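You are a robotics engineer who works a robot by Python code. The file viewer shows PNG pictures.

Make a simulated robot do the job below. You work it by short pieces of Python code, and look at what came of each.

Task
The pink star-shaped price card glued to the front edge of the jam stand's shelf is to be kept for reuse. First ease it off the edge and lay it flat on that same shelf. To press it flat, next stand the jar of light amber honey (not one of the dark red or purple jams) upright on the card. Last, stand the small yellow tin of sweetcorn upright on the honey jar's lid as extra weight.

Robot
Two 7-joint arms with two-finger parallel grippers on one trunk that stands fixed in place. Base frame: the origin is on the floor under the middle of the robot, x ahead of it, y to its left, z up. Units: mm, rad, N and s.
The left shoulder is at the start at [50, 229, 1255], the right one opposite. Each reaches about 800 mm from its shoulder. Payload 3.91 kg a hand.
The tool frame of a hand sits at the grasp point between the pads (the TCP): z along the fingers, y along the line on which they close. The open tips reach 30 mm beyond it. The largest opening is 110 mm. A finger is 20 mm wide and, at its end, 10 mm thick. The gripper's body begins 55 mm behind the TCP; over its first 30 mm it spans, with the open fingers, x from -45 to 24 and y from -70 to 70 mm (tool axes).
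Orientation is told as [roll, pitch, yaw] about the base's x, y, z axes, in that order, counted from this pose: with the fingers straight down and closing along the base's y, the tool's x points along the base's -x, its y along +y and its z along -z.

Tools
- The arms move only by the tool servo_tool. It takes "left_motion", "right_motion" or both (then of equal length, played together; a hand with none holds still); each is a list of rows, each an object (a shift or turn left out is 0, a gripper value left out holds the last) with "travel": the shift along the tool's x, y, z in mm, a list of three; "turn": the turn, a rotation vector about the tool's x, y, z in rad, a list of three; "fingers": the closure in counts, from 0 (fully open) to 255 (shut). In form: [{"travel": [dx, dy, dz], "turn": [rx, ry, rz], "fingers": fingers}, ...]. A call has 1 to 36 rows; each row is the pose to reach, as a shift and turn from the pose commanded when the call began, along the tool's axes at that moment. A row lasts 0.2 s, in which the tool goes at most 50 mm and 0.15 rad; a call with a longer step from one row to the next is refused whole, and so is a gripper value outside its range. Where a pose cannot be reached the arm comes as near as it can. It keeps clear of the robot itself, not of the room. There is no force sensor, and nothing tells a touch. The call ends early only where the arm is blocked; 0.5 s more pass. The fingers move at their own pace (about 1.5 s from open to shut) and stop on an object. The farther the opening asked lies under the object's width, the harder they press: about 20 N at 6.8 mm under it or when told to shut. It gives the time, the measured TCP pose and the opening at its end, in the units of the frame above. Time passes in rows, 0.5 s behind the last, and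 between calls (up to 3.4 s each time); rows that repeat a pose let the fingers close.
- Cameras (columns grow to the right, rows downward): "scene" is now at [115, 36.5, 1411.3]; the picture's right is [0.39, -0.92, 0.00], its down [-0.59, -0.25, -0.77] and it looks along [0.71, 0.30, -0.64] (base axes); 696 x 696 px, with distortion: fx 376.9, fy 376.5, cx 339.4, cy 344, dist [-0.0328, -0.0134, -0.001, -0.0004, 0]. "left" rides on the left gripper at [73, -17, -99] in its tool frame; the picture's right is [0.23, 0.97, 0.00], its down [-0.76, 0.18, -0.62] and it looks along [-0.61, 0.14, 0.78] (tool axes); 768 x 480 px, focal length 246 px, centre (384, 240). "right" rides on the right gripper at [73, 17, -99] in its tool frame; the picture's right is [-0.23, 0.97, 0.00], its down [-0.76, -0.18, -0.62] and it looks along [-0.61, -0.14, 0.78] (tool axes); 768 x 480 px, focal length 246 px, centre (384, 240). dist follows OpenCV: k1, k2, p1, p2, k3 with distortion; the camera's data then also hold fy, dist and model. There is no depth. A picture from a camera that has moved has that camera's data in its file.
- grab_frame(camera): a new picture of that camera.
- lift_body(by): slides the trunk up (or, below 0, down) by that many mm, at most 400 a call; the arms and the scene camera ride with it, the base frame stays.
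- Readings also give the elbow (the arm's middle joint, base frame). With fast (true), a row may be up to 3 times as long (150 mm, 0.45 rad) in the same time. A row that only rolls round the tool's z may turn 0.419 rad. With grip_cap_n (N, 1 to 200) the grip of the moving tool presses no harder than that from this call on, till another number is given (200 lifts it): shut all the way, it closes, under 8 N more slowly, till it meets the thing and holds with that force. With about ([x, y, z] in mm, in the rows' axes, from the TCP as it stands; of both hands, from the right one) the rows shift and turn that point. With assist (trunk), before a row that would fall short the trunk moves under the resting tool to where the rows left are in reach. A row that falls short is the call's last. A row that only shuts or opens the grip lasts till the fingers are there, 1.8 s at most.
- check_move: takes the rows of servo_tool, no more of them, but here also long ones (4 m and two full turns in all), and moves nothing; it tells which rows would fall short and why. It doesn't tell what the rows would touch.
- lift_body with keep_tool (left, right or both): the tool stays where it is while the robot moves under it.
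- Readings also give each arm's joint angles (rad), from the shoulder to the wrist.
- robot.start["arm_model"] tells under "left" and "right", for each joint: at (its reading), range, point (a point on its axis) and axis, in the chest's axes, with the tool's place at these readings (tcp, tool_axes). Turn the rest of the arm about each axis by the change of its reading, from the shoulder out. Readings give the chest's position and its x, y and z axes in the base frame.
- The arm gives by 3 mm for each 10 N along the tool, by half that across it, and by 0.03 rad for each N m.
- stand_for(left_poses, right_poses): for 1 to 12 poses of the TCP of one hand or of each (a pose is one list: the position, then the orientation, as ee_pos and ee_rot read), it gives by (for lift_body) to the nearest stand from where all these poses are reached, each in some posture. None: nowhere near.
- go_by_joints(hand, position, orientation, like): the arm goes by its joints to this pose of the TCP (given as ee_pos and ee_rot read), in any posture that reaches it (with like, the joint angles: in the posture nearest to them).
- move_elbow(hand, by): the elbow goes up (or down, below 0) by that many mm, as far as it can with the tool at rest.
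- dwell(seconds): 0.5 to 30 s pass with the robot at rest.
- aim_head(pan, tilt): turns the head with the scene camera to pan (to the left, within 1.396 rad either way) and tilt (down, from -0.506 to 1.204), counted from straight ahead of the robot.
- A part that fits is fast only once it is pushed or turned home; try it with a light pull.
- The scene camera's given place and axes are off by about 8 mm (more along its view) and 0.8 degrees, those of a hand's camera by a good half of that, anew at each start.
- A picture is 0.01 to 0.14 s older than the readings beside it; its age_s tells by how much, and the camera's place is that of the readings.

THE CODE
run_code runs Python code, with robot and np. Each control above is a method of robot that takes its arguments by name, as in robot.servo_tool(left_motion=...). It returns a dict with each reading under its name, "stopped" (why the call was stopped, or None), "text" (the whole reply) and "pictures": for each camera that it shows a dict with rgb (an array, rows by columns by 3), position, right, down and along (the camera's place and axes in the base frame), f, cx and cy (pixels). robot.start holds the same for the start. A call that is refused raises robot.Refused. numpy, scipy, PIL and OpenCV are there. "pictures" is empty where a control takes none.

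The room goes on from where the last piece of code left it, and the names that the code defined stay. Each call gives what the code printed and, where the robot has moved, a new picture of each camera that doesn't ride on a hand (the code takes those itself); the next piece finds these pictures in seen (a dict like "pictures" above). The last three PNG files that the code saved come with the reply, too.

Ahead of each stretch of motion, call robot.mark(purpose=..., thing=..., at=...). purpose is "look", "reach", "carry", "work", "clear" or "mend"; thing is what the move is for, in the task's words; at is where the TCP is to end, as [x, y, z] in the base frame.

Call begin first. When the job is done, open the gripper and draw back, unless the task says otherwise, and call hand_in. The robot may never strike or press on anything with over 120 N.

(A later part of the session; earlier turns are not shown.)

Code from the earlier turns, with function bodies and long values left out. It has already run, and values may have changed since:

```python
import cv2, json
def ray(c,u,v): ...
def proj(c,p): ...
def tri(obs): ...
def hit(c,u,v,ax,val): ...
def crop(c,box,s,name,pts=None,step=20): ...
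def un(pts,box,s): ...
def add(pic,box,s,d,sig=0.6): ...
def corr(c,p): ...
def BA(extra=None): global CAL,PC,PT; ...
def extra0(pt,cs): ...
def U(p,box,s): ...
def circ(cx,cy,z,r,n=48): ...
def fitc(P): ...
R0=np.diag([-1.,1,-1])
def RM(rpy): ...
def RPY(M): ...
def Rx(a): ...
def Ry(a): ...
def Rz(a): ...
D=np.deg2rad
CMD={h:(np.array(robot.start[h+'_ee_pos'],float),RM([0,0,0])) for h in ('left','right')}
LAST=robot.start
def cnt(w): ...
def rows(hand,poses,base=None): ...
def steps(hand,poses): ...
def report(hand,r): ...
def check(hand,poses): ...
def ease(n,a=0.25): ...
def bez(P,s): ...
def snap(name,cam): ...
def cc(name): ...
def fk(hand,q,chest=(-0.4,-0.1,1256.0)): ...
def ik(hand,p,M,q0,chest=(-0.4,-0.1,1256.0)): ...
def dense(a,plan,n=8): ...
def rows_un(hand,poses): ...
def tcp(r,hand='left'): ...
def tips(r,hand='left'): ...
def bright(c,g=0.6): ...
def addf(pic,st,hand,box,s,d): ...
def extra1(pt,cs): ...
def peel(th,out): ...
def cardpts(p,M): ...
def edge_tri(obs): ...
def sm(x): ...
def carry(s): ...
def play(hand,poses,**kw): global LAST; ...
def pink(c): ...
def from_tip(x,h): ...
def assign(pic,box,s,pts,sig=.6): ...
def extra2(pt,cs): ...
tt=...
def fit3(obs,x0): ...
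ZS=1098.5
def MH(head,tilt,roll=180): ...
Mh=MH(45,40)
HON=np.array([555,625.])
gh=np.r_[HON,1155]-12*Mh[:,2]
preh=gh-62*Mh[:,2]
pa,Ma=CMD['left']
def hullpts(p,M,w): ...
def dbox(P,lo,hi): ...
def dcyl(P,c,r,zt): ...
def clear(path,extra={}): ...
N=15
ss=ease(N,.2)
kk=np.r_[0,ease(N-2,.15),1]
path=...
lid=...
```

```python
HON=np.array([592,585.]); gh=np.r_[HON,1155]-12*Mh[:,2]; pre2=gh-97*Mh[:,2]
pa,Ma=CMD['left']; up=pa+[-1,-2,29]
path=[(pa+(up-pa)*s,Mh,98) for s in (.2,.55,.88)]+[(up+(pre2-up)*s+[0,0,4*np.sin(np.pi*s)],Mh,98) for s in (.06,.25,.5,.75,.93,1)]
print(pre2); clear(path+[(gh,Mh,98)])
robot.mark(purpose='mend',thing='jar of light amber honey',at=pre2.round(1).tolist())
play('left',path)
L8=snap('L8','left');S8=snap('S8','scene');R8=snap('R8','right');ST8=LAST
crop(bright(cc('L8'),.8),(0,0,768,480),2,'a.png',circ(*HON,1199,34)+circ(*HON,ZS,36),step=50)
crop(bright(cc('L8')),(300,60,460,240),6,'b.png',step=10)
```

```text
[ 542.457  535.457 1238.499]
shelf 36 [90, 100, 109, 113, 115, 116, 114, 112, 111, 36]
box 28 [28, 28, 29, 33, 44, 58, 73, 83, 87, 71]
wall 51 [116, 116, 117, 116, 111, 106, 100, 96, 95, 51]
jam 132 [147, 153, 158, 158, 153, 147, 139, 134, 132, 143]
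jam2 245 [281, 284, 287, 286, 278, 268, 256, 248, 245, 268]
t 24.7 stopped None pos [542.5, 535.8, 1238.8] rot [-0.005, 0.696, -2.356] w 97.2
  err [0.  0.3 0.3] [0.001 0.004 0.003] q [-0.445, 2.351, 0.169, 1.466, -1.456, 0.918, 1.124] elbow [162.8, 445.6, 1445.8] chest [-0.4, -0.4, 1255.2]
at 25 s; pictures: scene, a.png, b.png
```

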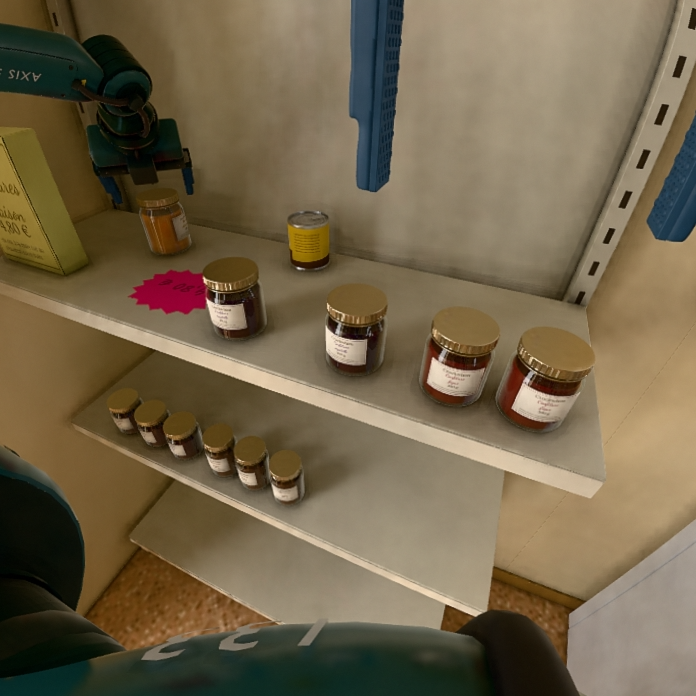

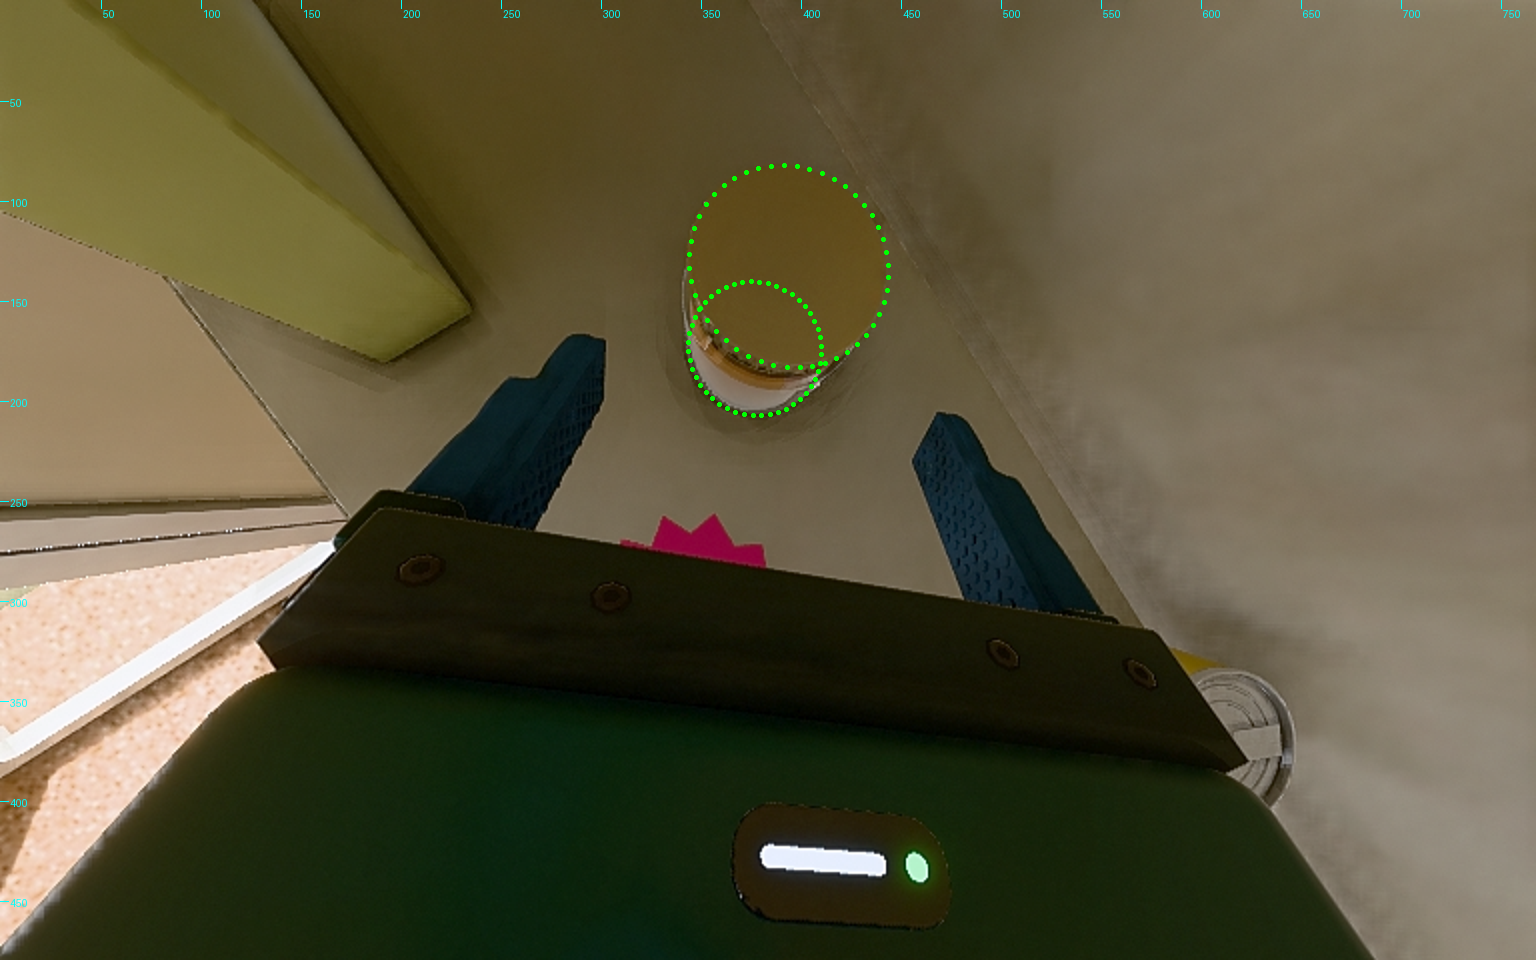

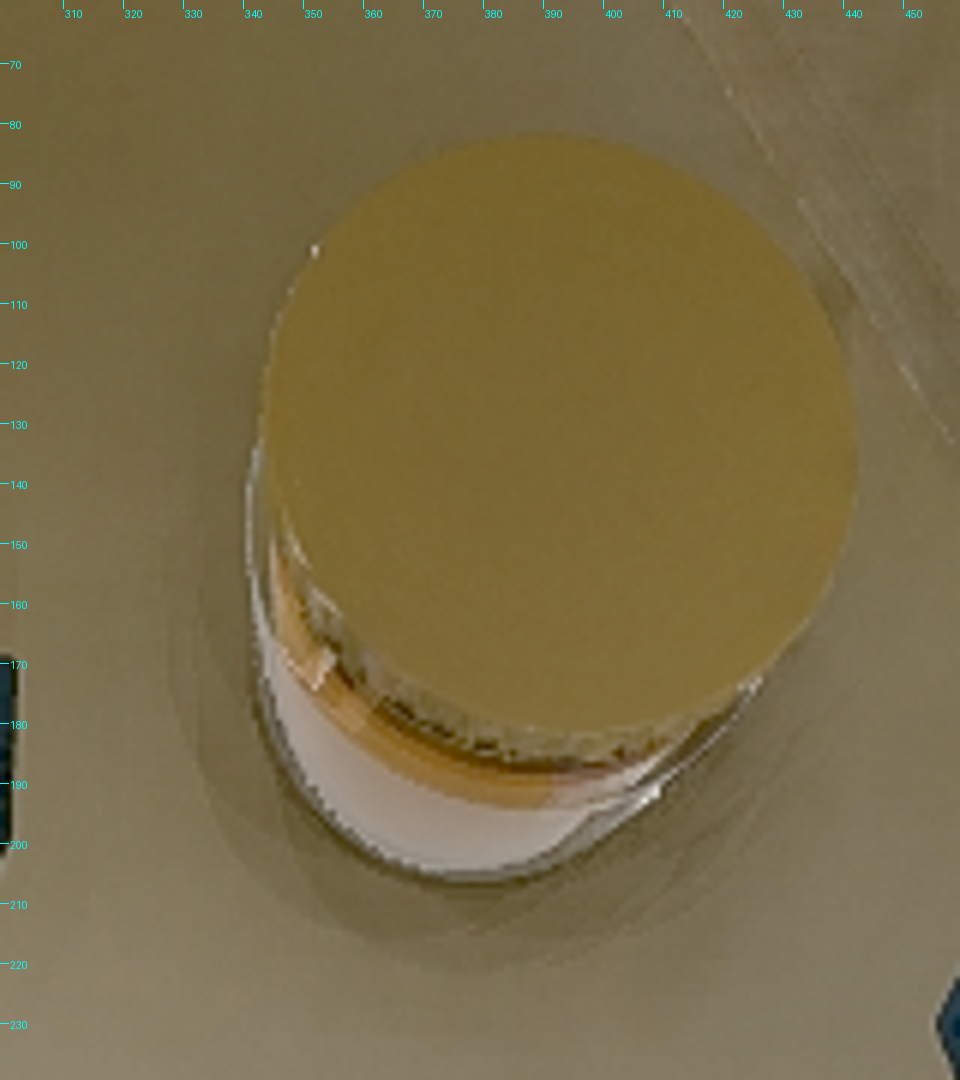

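```python
def changed(a,b,box):
    A=cv2.GaussianBlur(a['rgb'][box[1]:box[3],box[0]:box[2]].astype(np.float32),(0,0),1.5);B=cv2.GaussianBlur(b['rgb'][box[1]:box[3],box[0]:box[2]].astype(np.float32),(0,0),1.5)
    return int((np.abs(A-B*A.mean()/B.mean()).max(2)>18).sum())
n=changed(snap('tmp','left'),L8,(300,60,460,240));print('changed px',n)
if n<100:
    robot.mark(purpose='reach',thing='jar of light amber honey',at=gh.round(1).tolist())
    path=[(pre2+(gh-pre2)*s,Mh,98 if s<.9 else 92) for s in ease(8,.3)]+[(gh,Mh,0)]
    play('left',path)
    L9=snap('L9','left');S9=snap('S9','scene');R9=snap('R9','right');ST9=LAST
    crop(bright(cc('L9'),.8),(0,0,768,480),2,'a.png',circ(*HON,1199,34)+circ(*HON,ZS,36),step=50)
    crop(bright(cc('S9')),(60,130,250,320),6,'b.png',step=10)
```

```text
changed px 0
t 27.5 stopped None pos [586.1, 579.1, 1166.2] rot [-0.002, 0.699, -2.356] w 72.7
  err [-0.4 -0.4  2. ] [0.002 0.    0.001] q [-0.766, 2.342, 0.237, 1.211, -1.422, 0.754, 1.049] elbow [217.5, 448.9, 1400.0] chest [-0.4, -0.7, 1255.1]
at 28 s; pictures: scene, a.png, b.png
```

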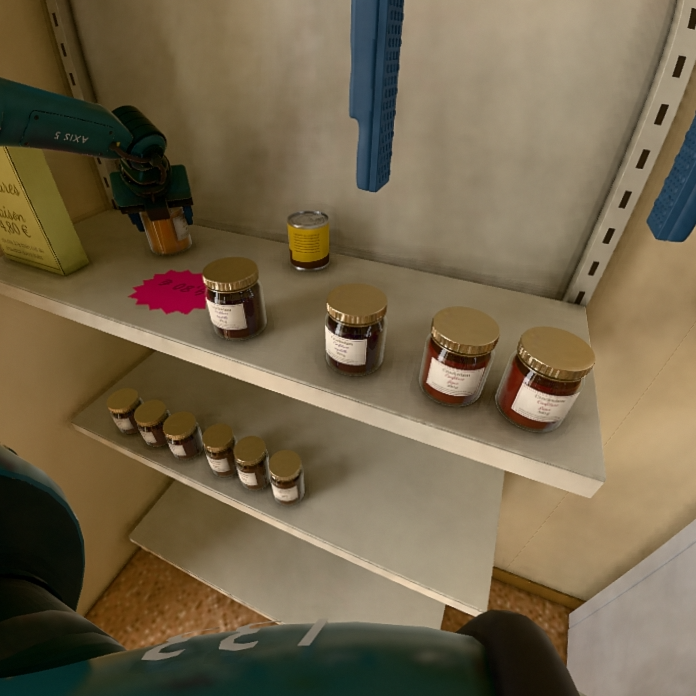

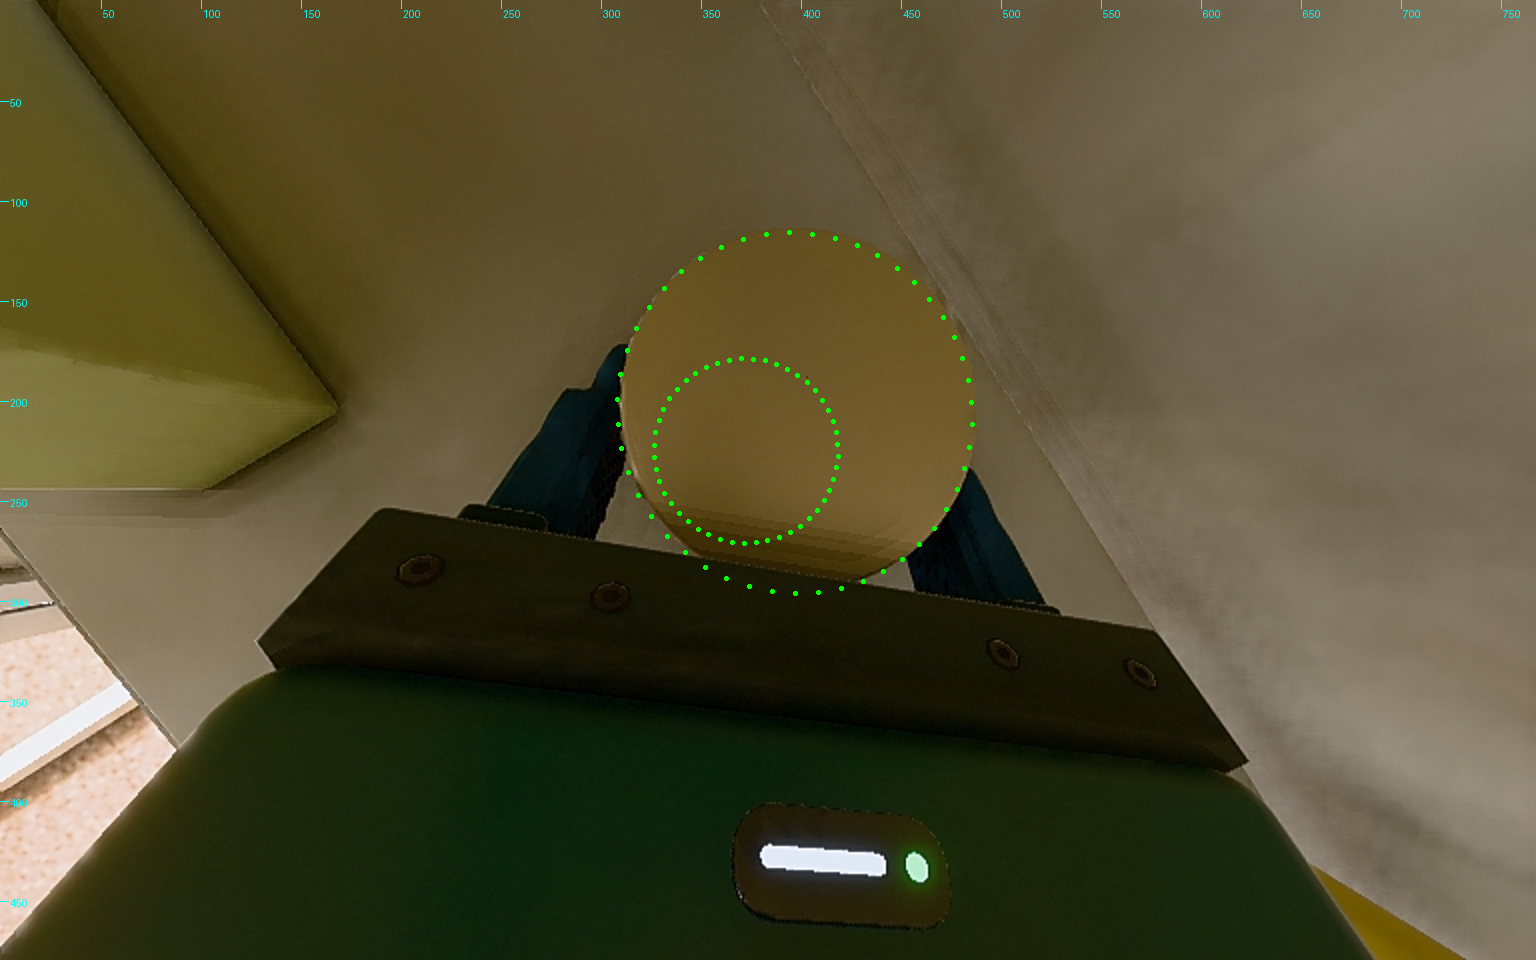

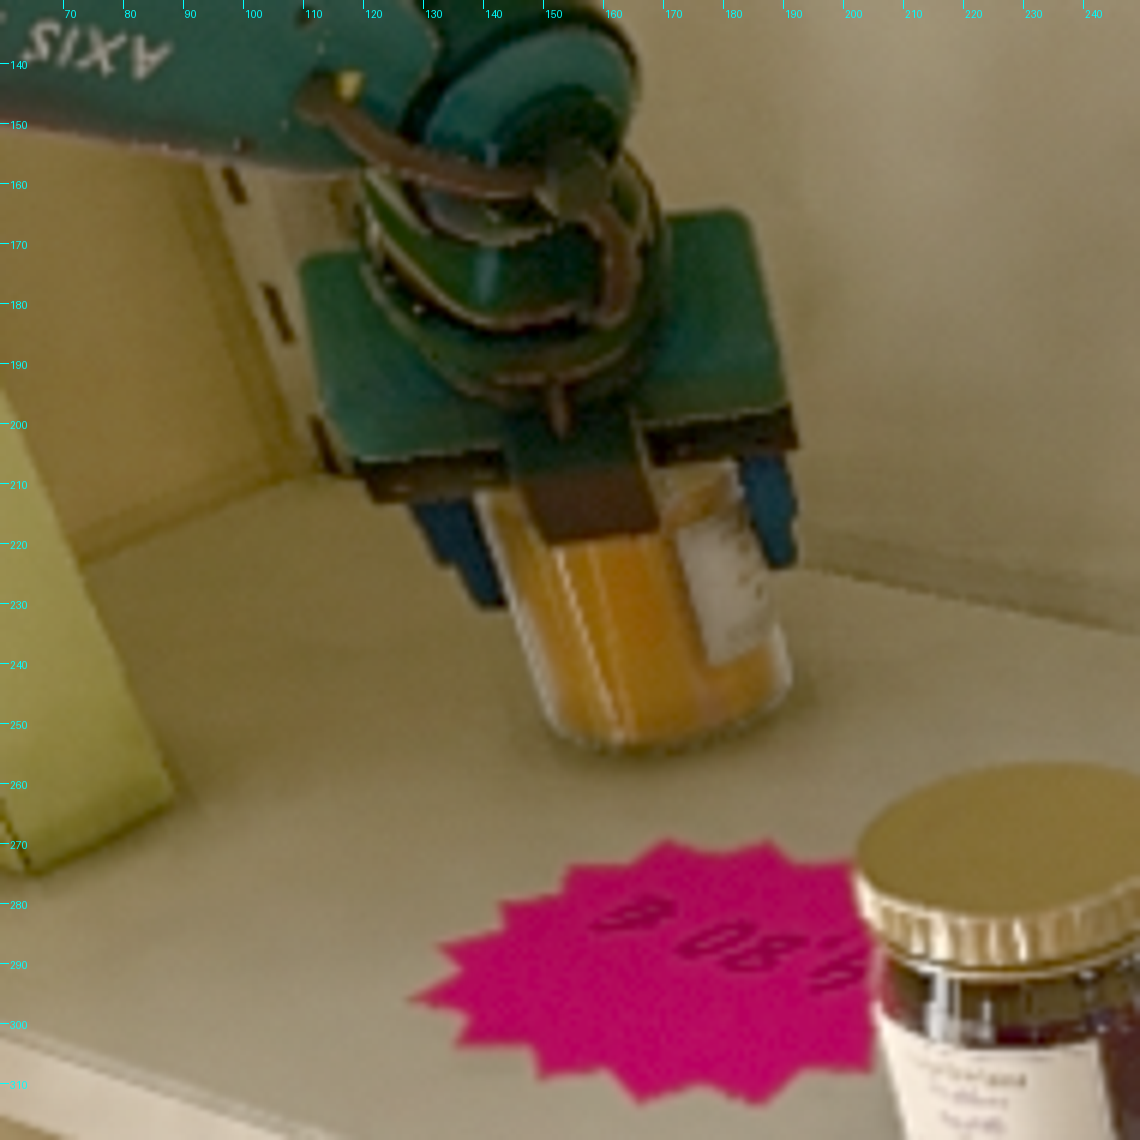

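```python
CC=np.array([478.4,466.7])
Mq=MH(32,40)
jr=np.r_[HON,1155]   # point on the jar's axis, rides with the tool
def jarpose(p,h): M=MH(h,40); return (np.array(p)-12*M[:,2],M,0)
end=np.r_[CC,1155+10]
path=[jarpose(bez([jr,jr+[0,0,55],end+[0,0,45],end],s),45-13*sm(s)) for s in ease(13,.25)]
clear([(p,M,73) for p,M,_ in path]+[(path[-1][0]-[0,0,10],Mq,98)])
r=check('left',path)
n=changed(snap('tmp','scene'),S9,(120,260,210,320));print('changed px',n)
if 'every row' in r['text'] and n<30:
    robot.mark(purpose='carry',thing='jar of light amber honey',at=(path[-1][0]-[0,0,9]).round(1).tolist())
    play('left',path)
    L10=snap('L10','left');S10=snap('S10','scene');R10=snap('R10','right');ST10=LAST
    crop(bright(cc('L10'),.8),(0,0,768,480),2,'a.png',circ(*CC,1209,34),step=50)
    crop(bright(cc('S10')),(60,170,250,340),6,'b.png',circ(*CC,ZS+10,36.5,24),step=10)
    crop(bright(cc('R10')),(588,100,768,260),6,'c.png',circ(*CC,ZS+10,36.5,24),step=10)
```

```text
shelf 36 [39, 46, 56, 67, 74, 78, 79, 76, 71, 63, 54, 48, 46, 36]
box 71 [71, 71, 73, 79, 90, 102, 115, 130, 144, 155, 160, 162, 162, 151]
wall 60 [60, 61, 66, 77, 92, 110, 128, 146, 161, 172, 177, 179, 179, 172]
jam 8 [144, 145, 142, 132, 119, 102, 82, 61, 40, 24, 14, 9, 8, 8]
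jam2 150 [269, 272, 271, 259, 243, 225, 207, 190, 175, 163, 156, 154, 153, 150]
steps [25.121  0.035] 13
every row is in reach
changed px 0
t 31.1 stopped None pos [471.8, 461.3, 1174.9] rot [0.0, 0.694, -2.584] w 72.7
  err [-0.1 -1.3  0.7] [-0.002  0.004 -0.001] q [-0.173, 2.217, -0.016, 1.99, -1.787, 0.834, 1.344] elbow [101.1, 478.4, 1433.5] chest [0.1, -0.2, 1254.8]
at 31 s; pictures: scene, a.png, b.png, c.png
```

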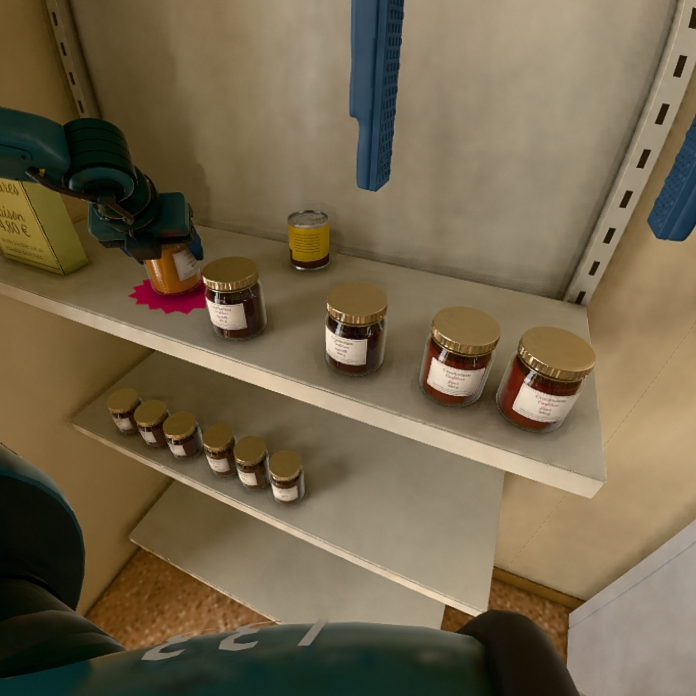

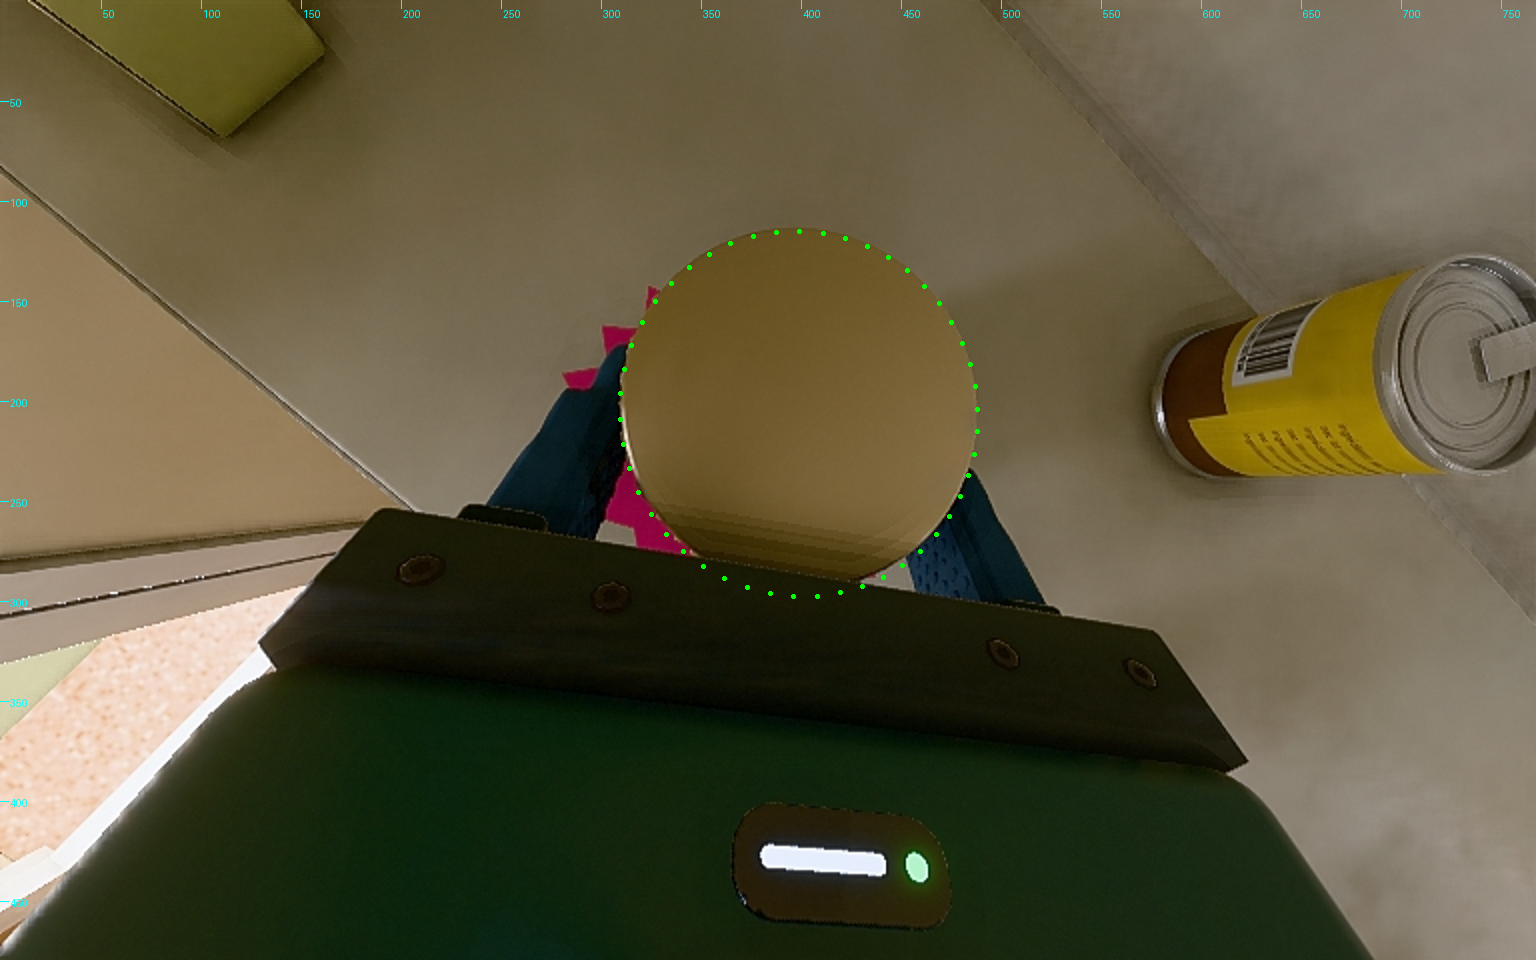

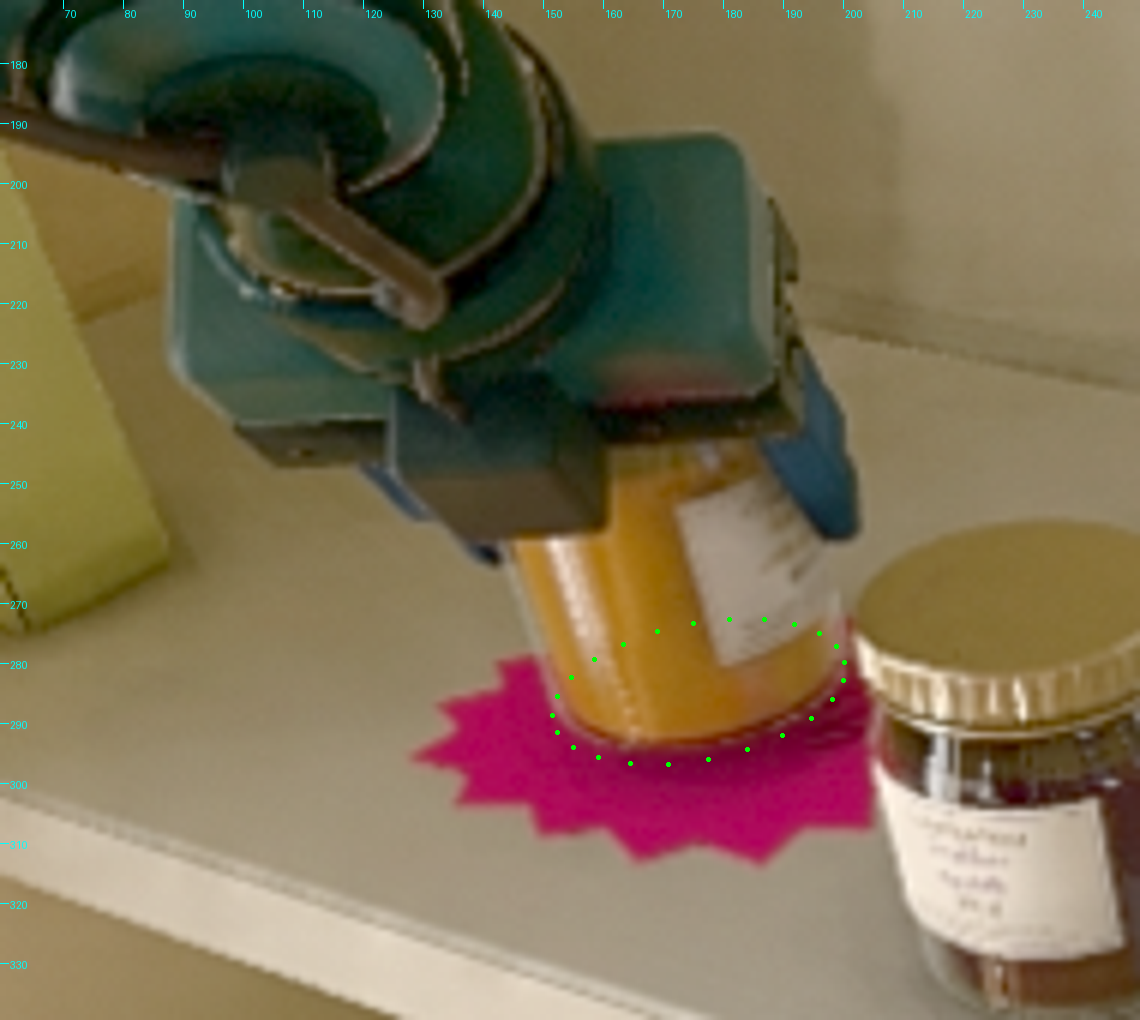

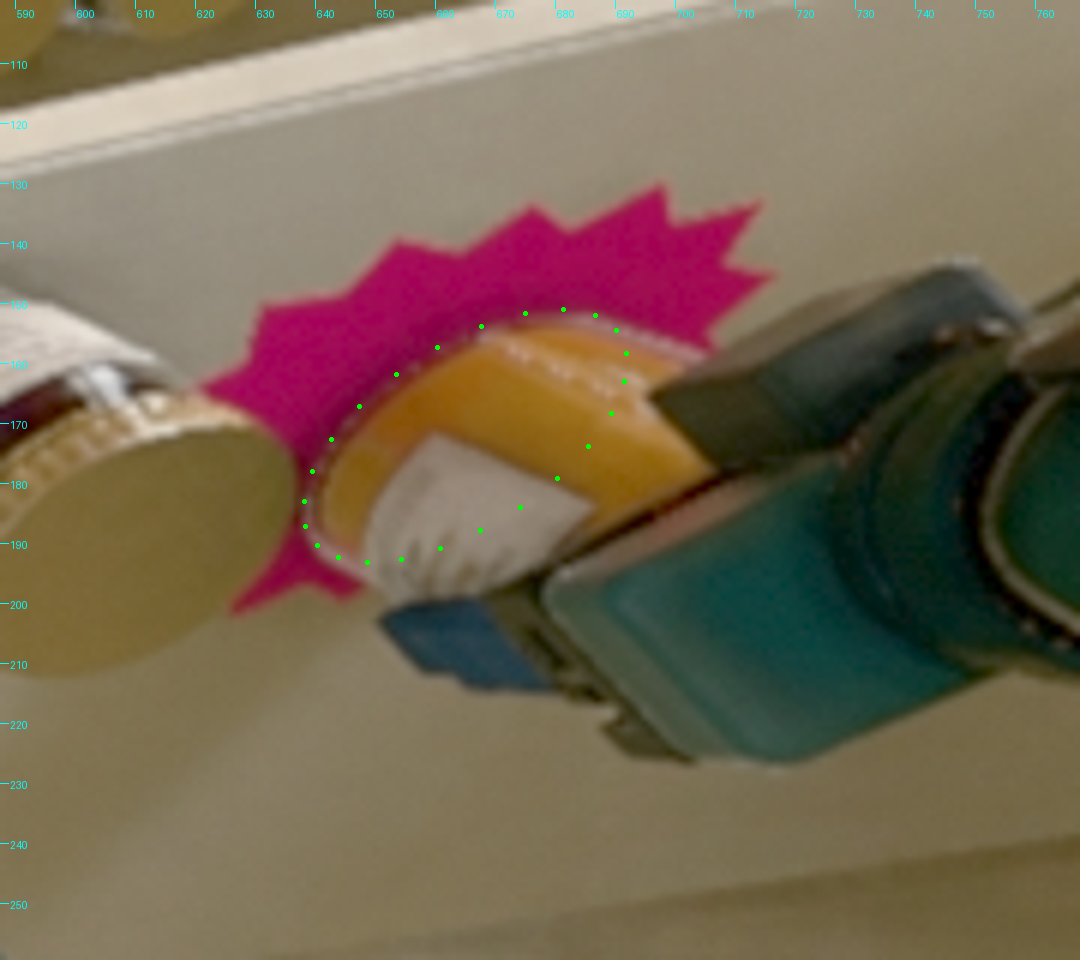

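```python
pa,Ma=CMD['left']; dn=pa-[0,0,9.5]
robot.mark(purpose='carry',thing='jar of light amber honey',at=dn.round(1).tolist())
play('left',[(pa+(dn-pa)*s,Ma,0) for s in (.3,.65,.9,1,1)]+[(dn,Ma,98)])
L11=snap('L11','left');S11=snap('S11','scene');R11=snap('R11','right');ST11=LAST
crop(bright(cc('L11'),.8),(0,0,768,480),2,'a.png',circ(*CC,1200,34),step=50)
crop(bright(cc('L10'),.8),(568,110,768,260),6,'b.png',step=10)
crop(bright(cc('L7'),.8),(590,330,710,460),8,'c.png',step=10)
```

```text
t 33.3 stopped None pos [471.4, 461.5, 1166.1] rot [0.001, 0.696, -2.583] w 97.7
  err [-0.5 -1.1  1.4] [-0.002  0.001 -0.001] q [-0.192, 2.206, -0.019, 1.998, -1.827, 0.826, 1.375] elbow [103.0, 477.9, 1433.0] chest [-0.4, -0.7, 1254.8]
at 33 s; pictures: scene, a.png, b.png, c.png
```

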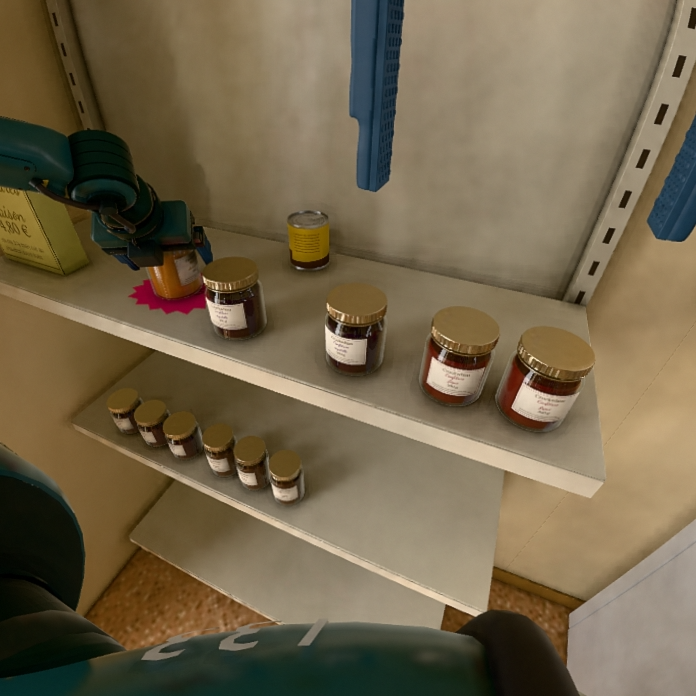

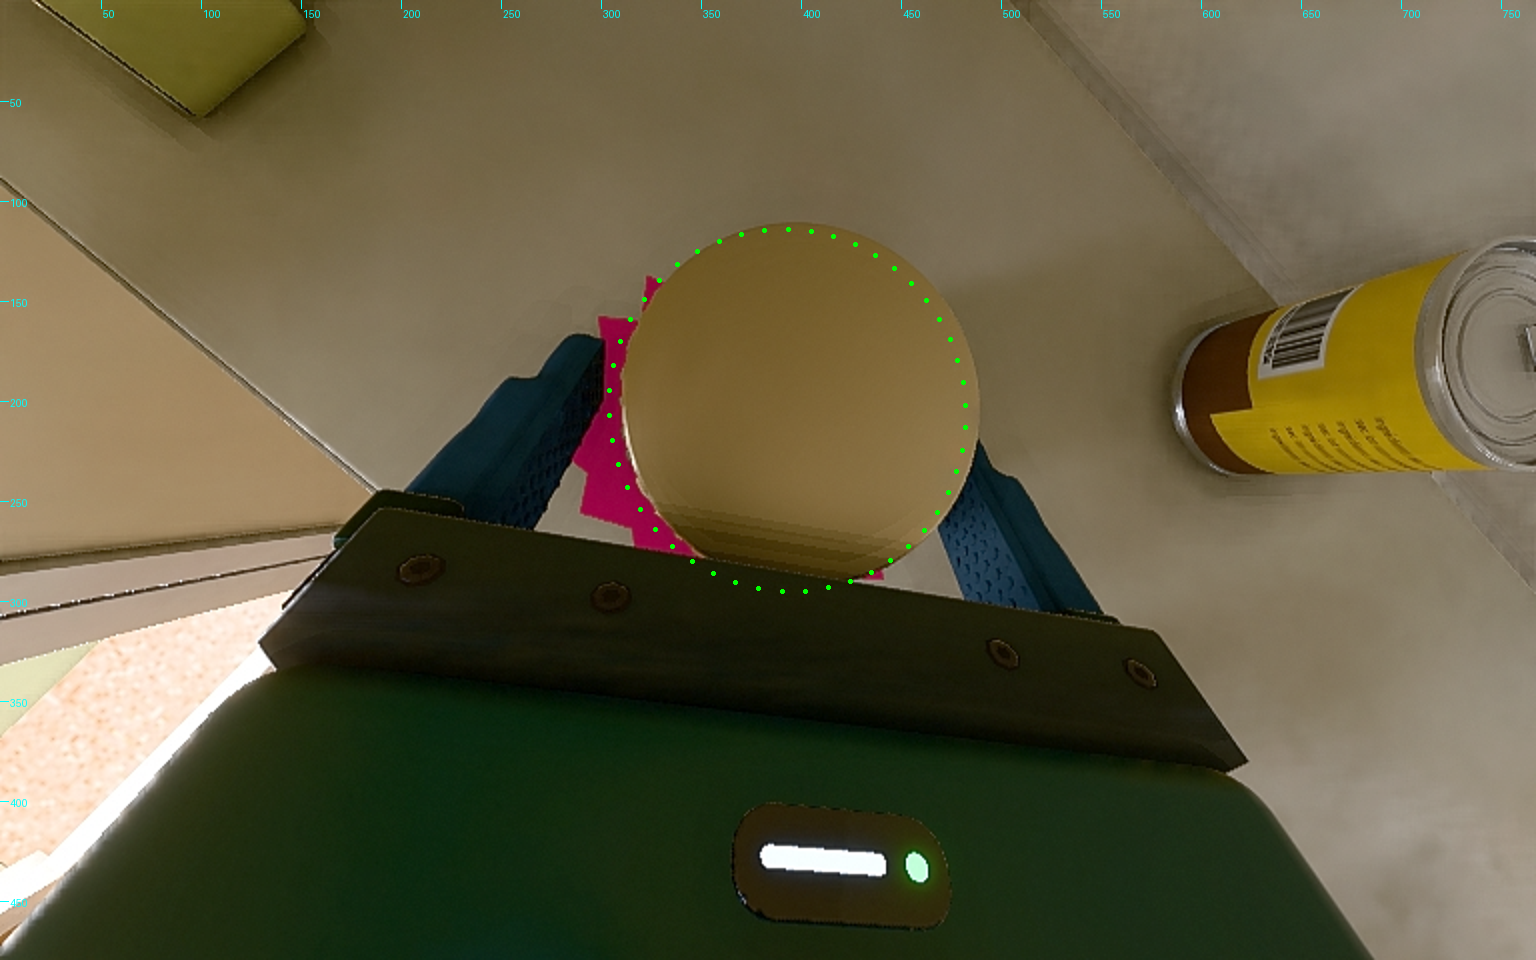

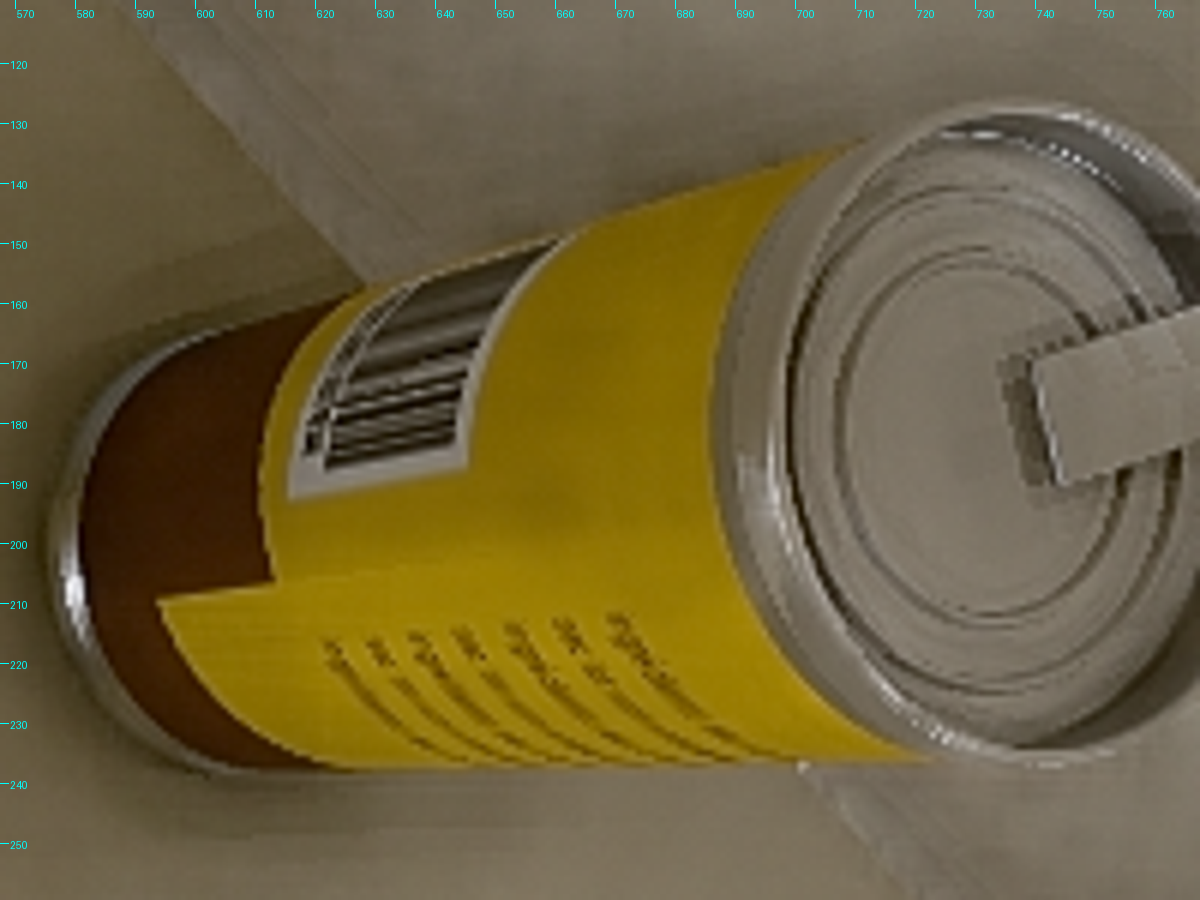

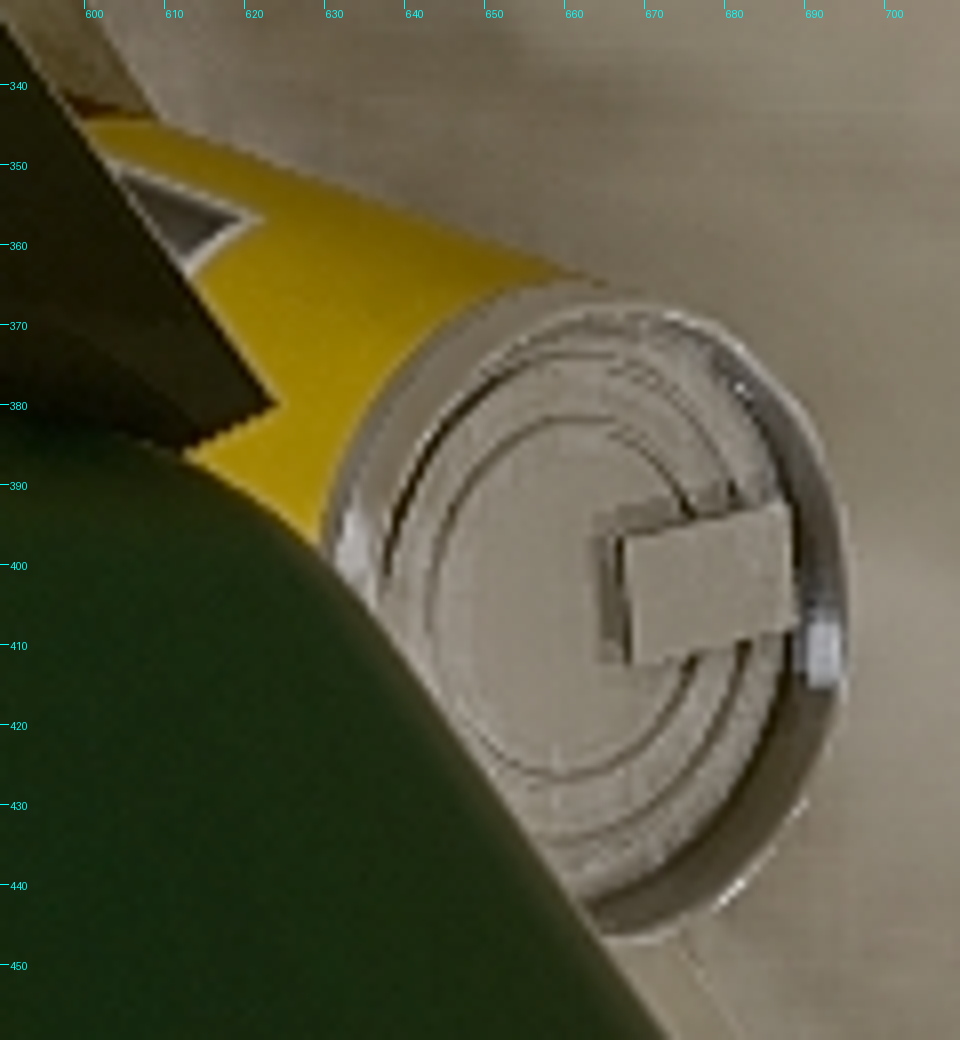

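```python
c10,c7=cc('L10'),cc('L7')
tt2=[(c10,*U(p,(568,110),6)) for p in [(1020,100),(1110,112),(1195,188),(920,128),(1050,766),(1120,750),(960,748),(772,420)]]+[(c7,*U(p,(590,330),8)) for p in [(660,308),(760,358),(830,470),(851,620),(820,775),(740,895),(650,944),(370,580)]]
print(fit3(tt2+tt[:8],[644,318,1178,34]))
print('base',fitc([hit(c10,*U(p,(568,110),6),2,ZS+1) for p in [(49,540),(70,440),(130,362),(65,640),(130,730),(220,775)]]))
c11=cc('L11')
print('honey',fitc([hit(c11,*U(p,(0,0),2),2,1199.5) for p in [(795,222),(700,250),(640,315),(621,400),(650,505),(920,545),(970,470),(979,400),(950,305),(880,242)]]))
TIN=np.array([644,318.]); Mt=MH(5,40); tr_=np.r_[TIN,1148]; gt=tr_-8*Mt[:,2]; pret=gt-90*Mt[:,2]
pa,Ma=CMD['left']
ss=ease(14,.2)
path=[(bez([pa,pa+[-25,-15,125],pret+[-75,55,60],pret],s),MH(32-27*sm((s-.2)/.8),40),98) for s in ss]
print(pret); clear(path+[(gt,Mt,98)],{'honey':(CC,37,1200),'tin':(TIN,34,1179)}); check('left',path+[((gt+pret)/2,Mt),(gt,Mt)]);
```

```text
(array([ 645. ,  318.8, 1179.9,   34.6]), array([0.3, 1.3, 0.7, 0.2, 0.6, 1. , 0.3, 0.6, 1. , 0.4, 0.2, 0.1, 0.7, 1.2, 0.7, 1. , 0.1, 0.9, 0.4, 1.1, 0.4, 1.1, 1.8, 1.8]))
base (array([647.2, 318.1,  35.7]), array([-0.2,  0. , -0. ,  0.3, -0.2,  0.1]))
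honey (array([481. , 465.5,  34.8]), array([-0.1, -0. ,  0.1, -0.2,  0.2, -0.1,  0. , -0.2,  0.2,  0.1]))
[ 581.247  312.51  1223.072]
shelf 26 [43, 59, 83, 104, 119, 130, 135, 137, 134, 127, 117, 106, 98, 95, 26]
box 152 [152, 155, 161, 171, 183, 196, 210, 225, 243, 259, 276, 291, 300, 302, 302]
wall 27 [173, 176, 178, 177, 173, 168, 161, 152, 141, 128, 113, 98, 88, 85, 27]
jam 7 [7, 15, 38, 59, 65, 68, 71, 73, 78, 82, 73, 65, 62, 61, 56]
jam2 85 [151, 155, 157, 156, 153, 148, 142, 134, 124, 112, 100, 91, 86, 85, 88]
honey 2 [12, 11, 7, 2, 18, 28, 34, 35, 35, 47, 62, 65, 67, 68, 64]
tin 15 [125, 126, 125, 123, 119, 113, 105, 96, 85, 73, 59, 47, 40, 38, 15]
steps [45.     0.078] 16
every row is in reach
at 33 s; pictures: scene
```

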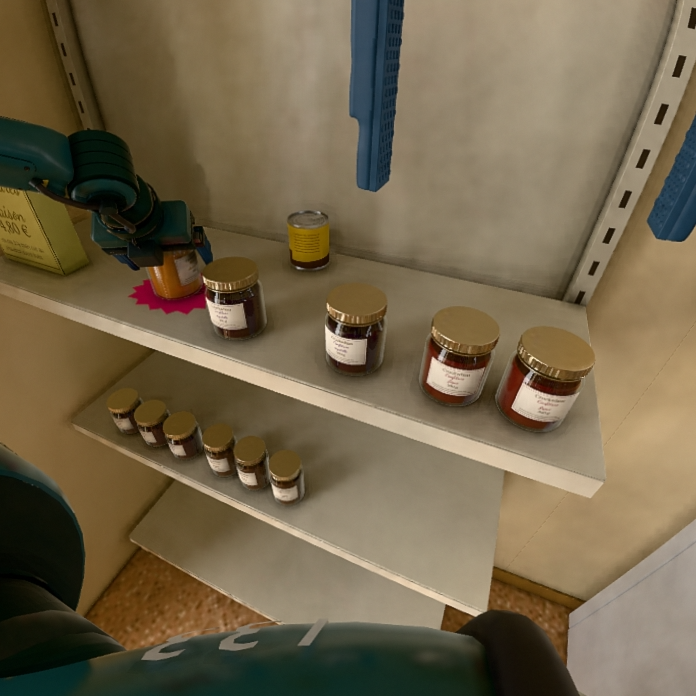

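```python
TIN=np.array([645,318.5]); tr_=np.r_[TIN,1148]; gt=tr_-8*Mt[:,2]; pret=gt-90*Mt[:,2]
back=-np.array([np.cos(D(32)),np.sin(D(32)),0])
ss=ease(15,.2)
path=[(bez([pa,pa+12*back+[0,0,60],pa+20*back+[0,0,115],pa+10*back+[0,0,140],pret+[-70,45,55],pret],s),MH(32-27*sm((s-.3)/.7),40),98) for s in ss]
clear(path,{'honey':((480.5,465.7),37,1200),'tin':(TIN,35,1180)}); r=check('left',path)
mh=min(dcyl(hullpts(*q),(480.5,465.7),37,1200) for q in path)
if 'every row' in r['text'] and mh>8:
    robot.mark(purpose='clear',thing='jar of light amber honey',at=path[4][0].round(1).tolist())
    robot.mark(purpose='reach',thing='small yellow tin of sweetcorn',at=gt.round(1).tolist())
    play('left',path)
    L12=snap('L12','left');S12=snap('S12','scene');R12=snap('R12','right');ST12=LAST
    crop(bright(cc('L12'),.8),(0,0,768,480),2,'a.png',circ(*TIN,1180,34.5),step=50)
    crop(bright(cc('S12')),(100,160,350,350),5,'b.png',step=10)
```

```text
shelf 41 [41, 53, 73, 95, 114, 130, 141, 148, 150, 147, 138, 125, 109, 99, 95]
box 152 [152, 153, 155, 157, 160, 165, 173, 184, 198, 217, 241, 265, 287, 298, 302]
wall 84 [173, 175, 178, 180, 181, 180, 177, 173, 166, 155, 141, 122, 102, 89, 84]
jam 8 [8, 10, 28, 50, 69, 79, 82, 82, 81, 80, 81, 80, 67, 63, 61]
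jam2 86 [151, 154, 159, 166, 170, 173, 173, 170, 162, 148, 130, 109, 94, 87, 86]
honey 10 [10, 10, 10, 11, 17, 29, 40, 47, 49, 45, 40, 54, 64, 65, 67]
tin 37 [125, 125, 128, 131, 135, 137, 136, 130, 120, 105, 87, 67, 49, 40, 37]
steps [35.979  0.084] 15
every row is in reach
t 36.8 stopped None pos [583.0, 310.4, 1223.3] rot [0.003, 0.697, -3.052] w 97.7
  err [ 0.8 -2.6  0.2] [-0.002  0.001  0.   ] q [-0.62, 2.382, 0.581, 1.702, -1.492, 0.791, 0.897] elbow [198.6, 434.3, 1432.6] chest [-0.5, -0.8, 1255.1]
at 37 s; pictures: scene, a.png, b.png
```

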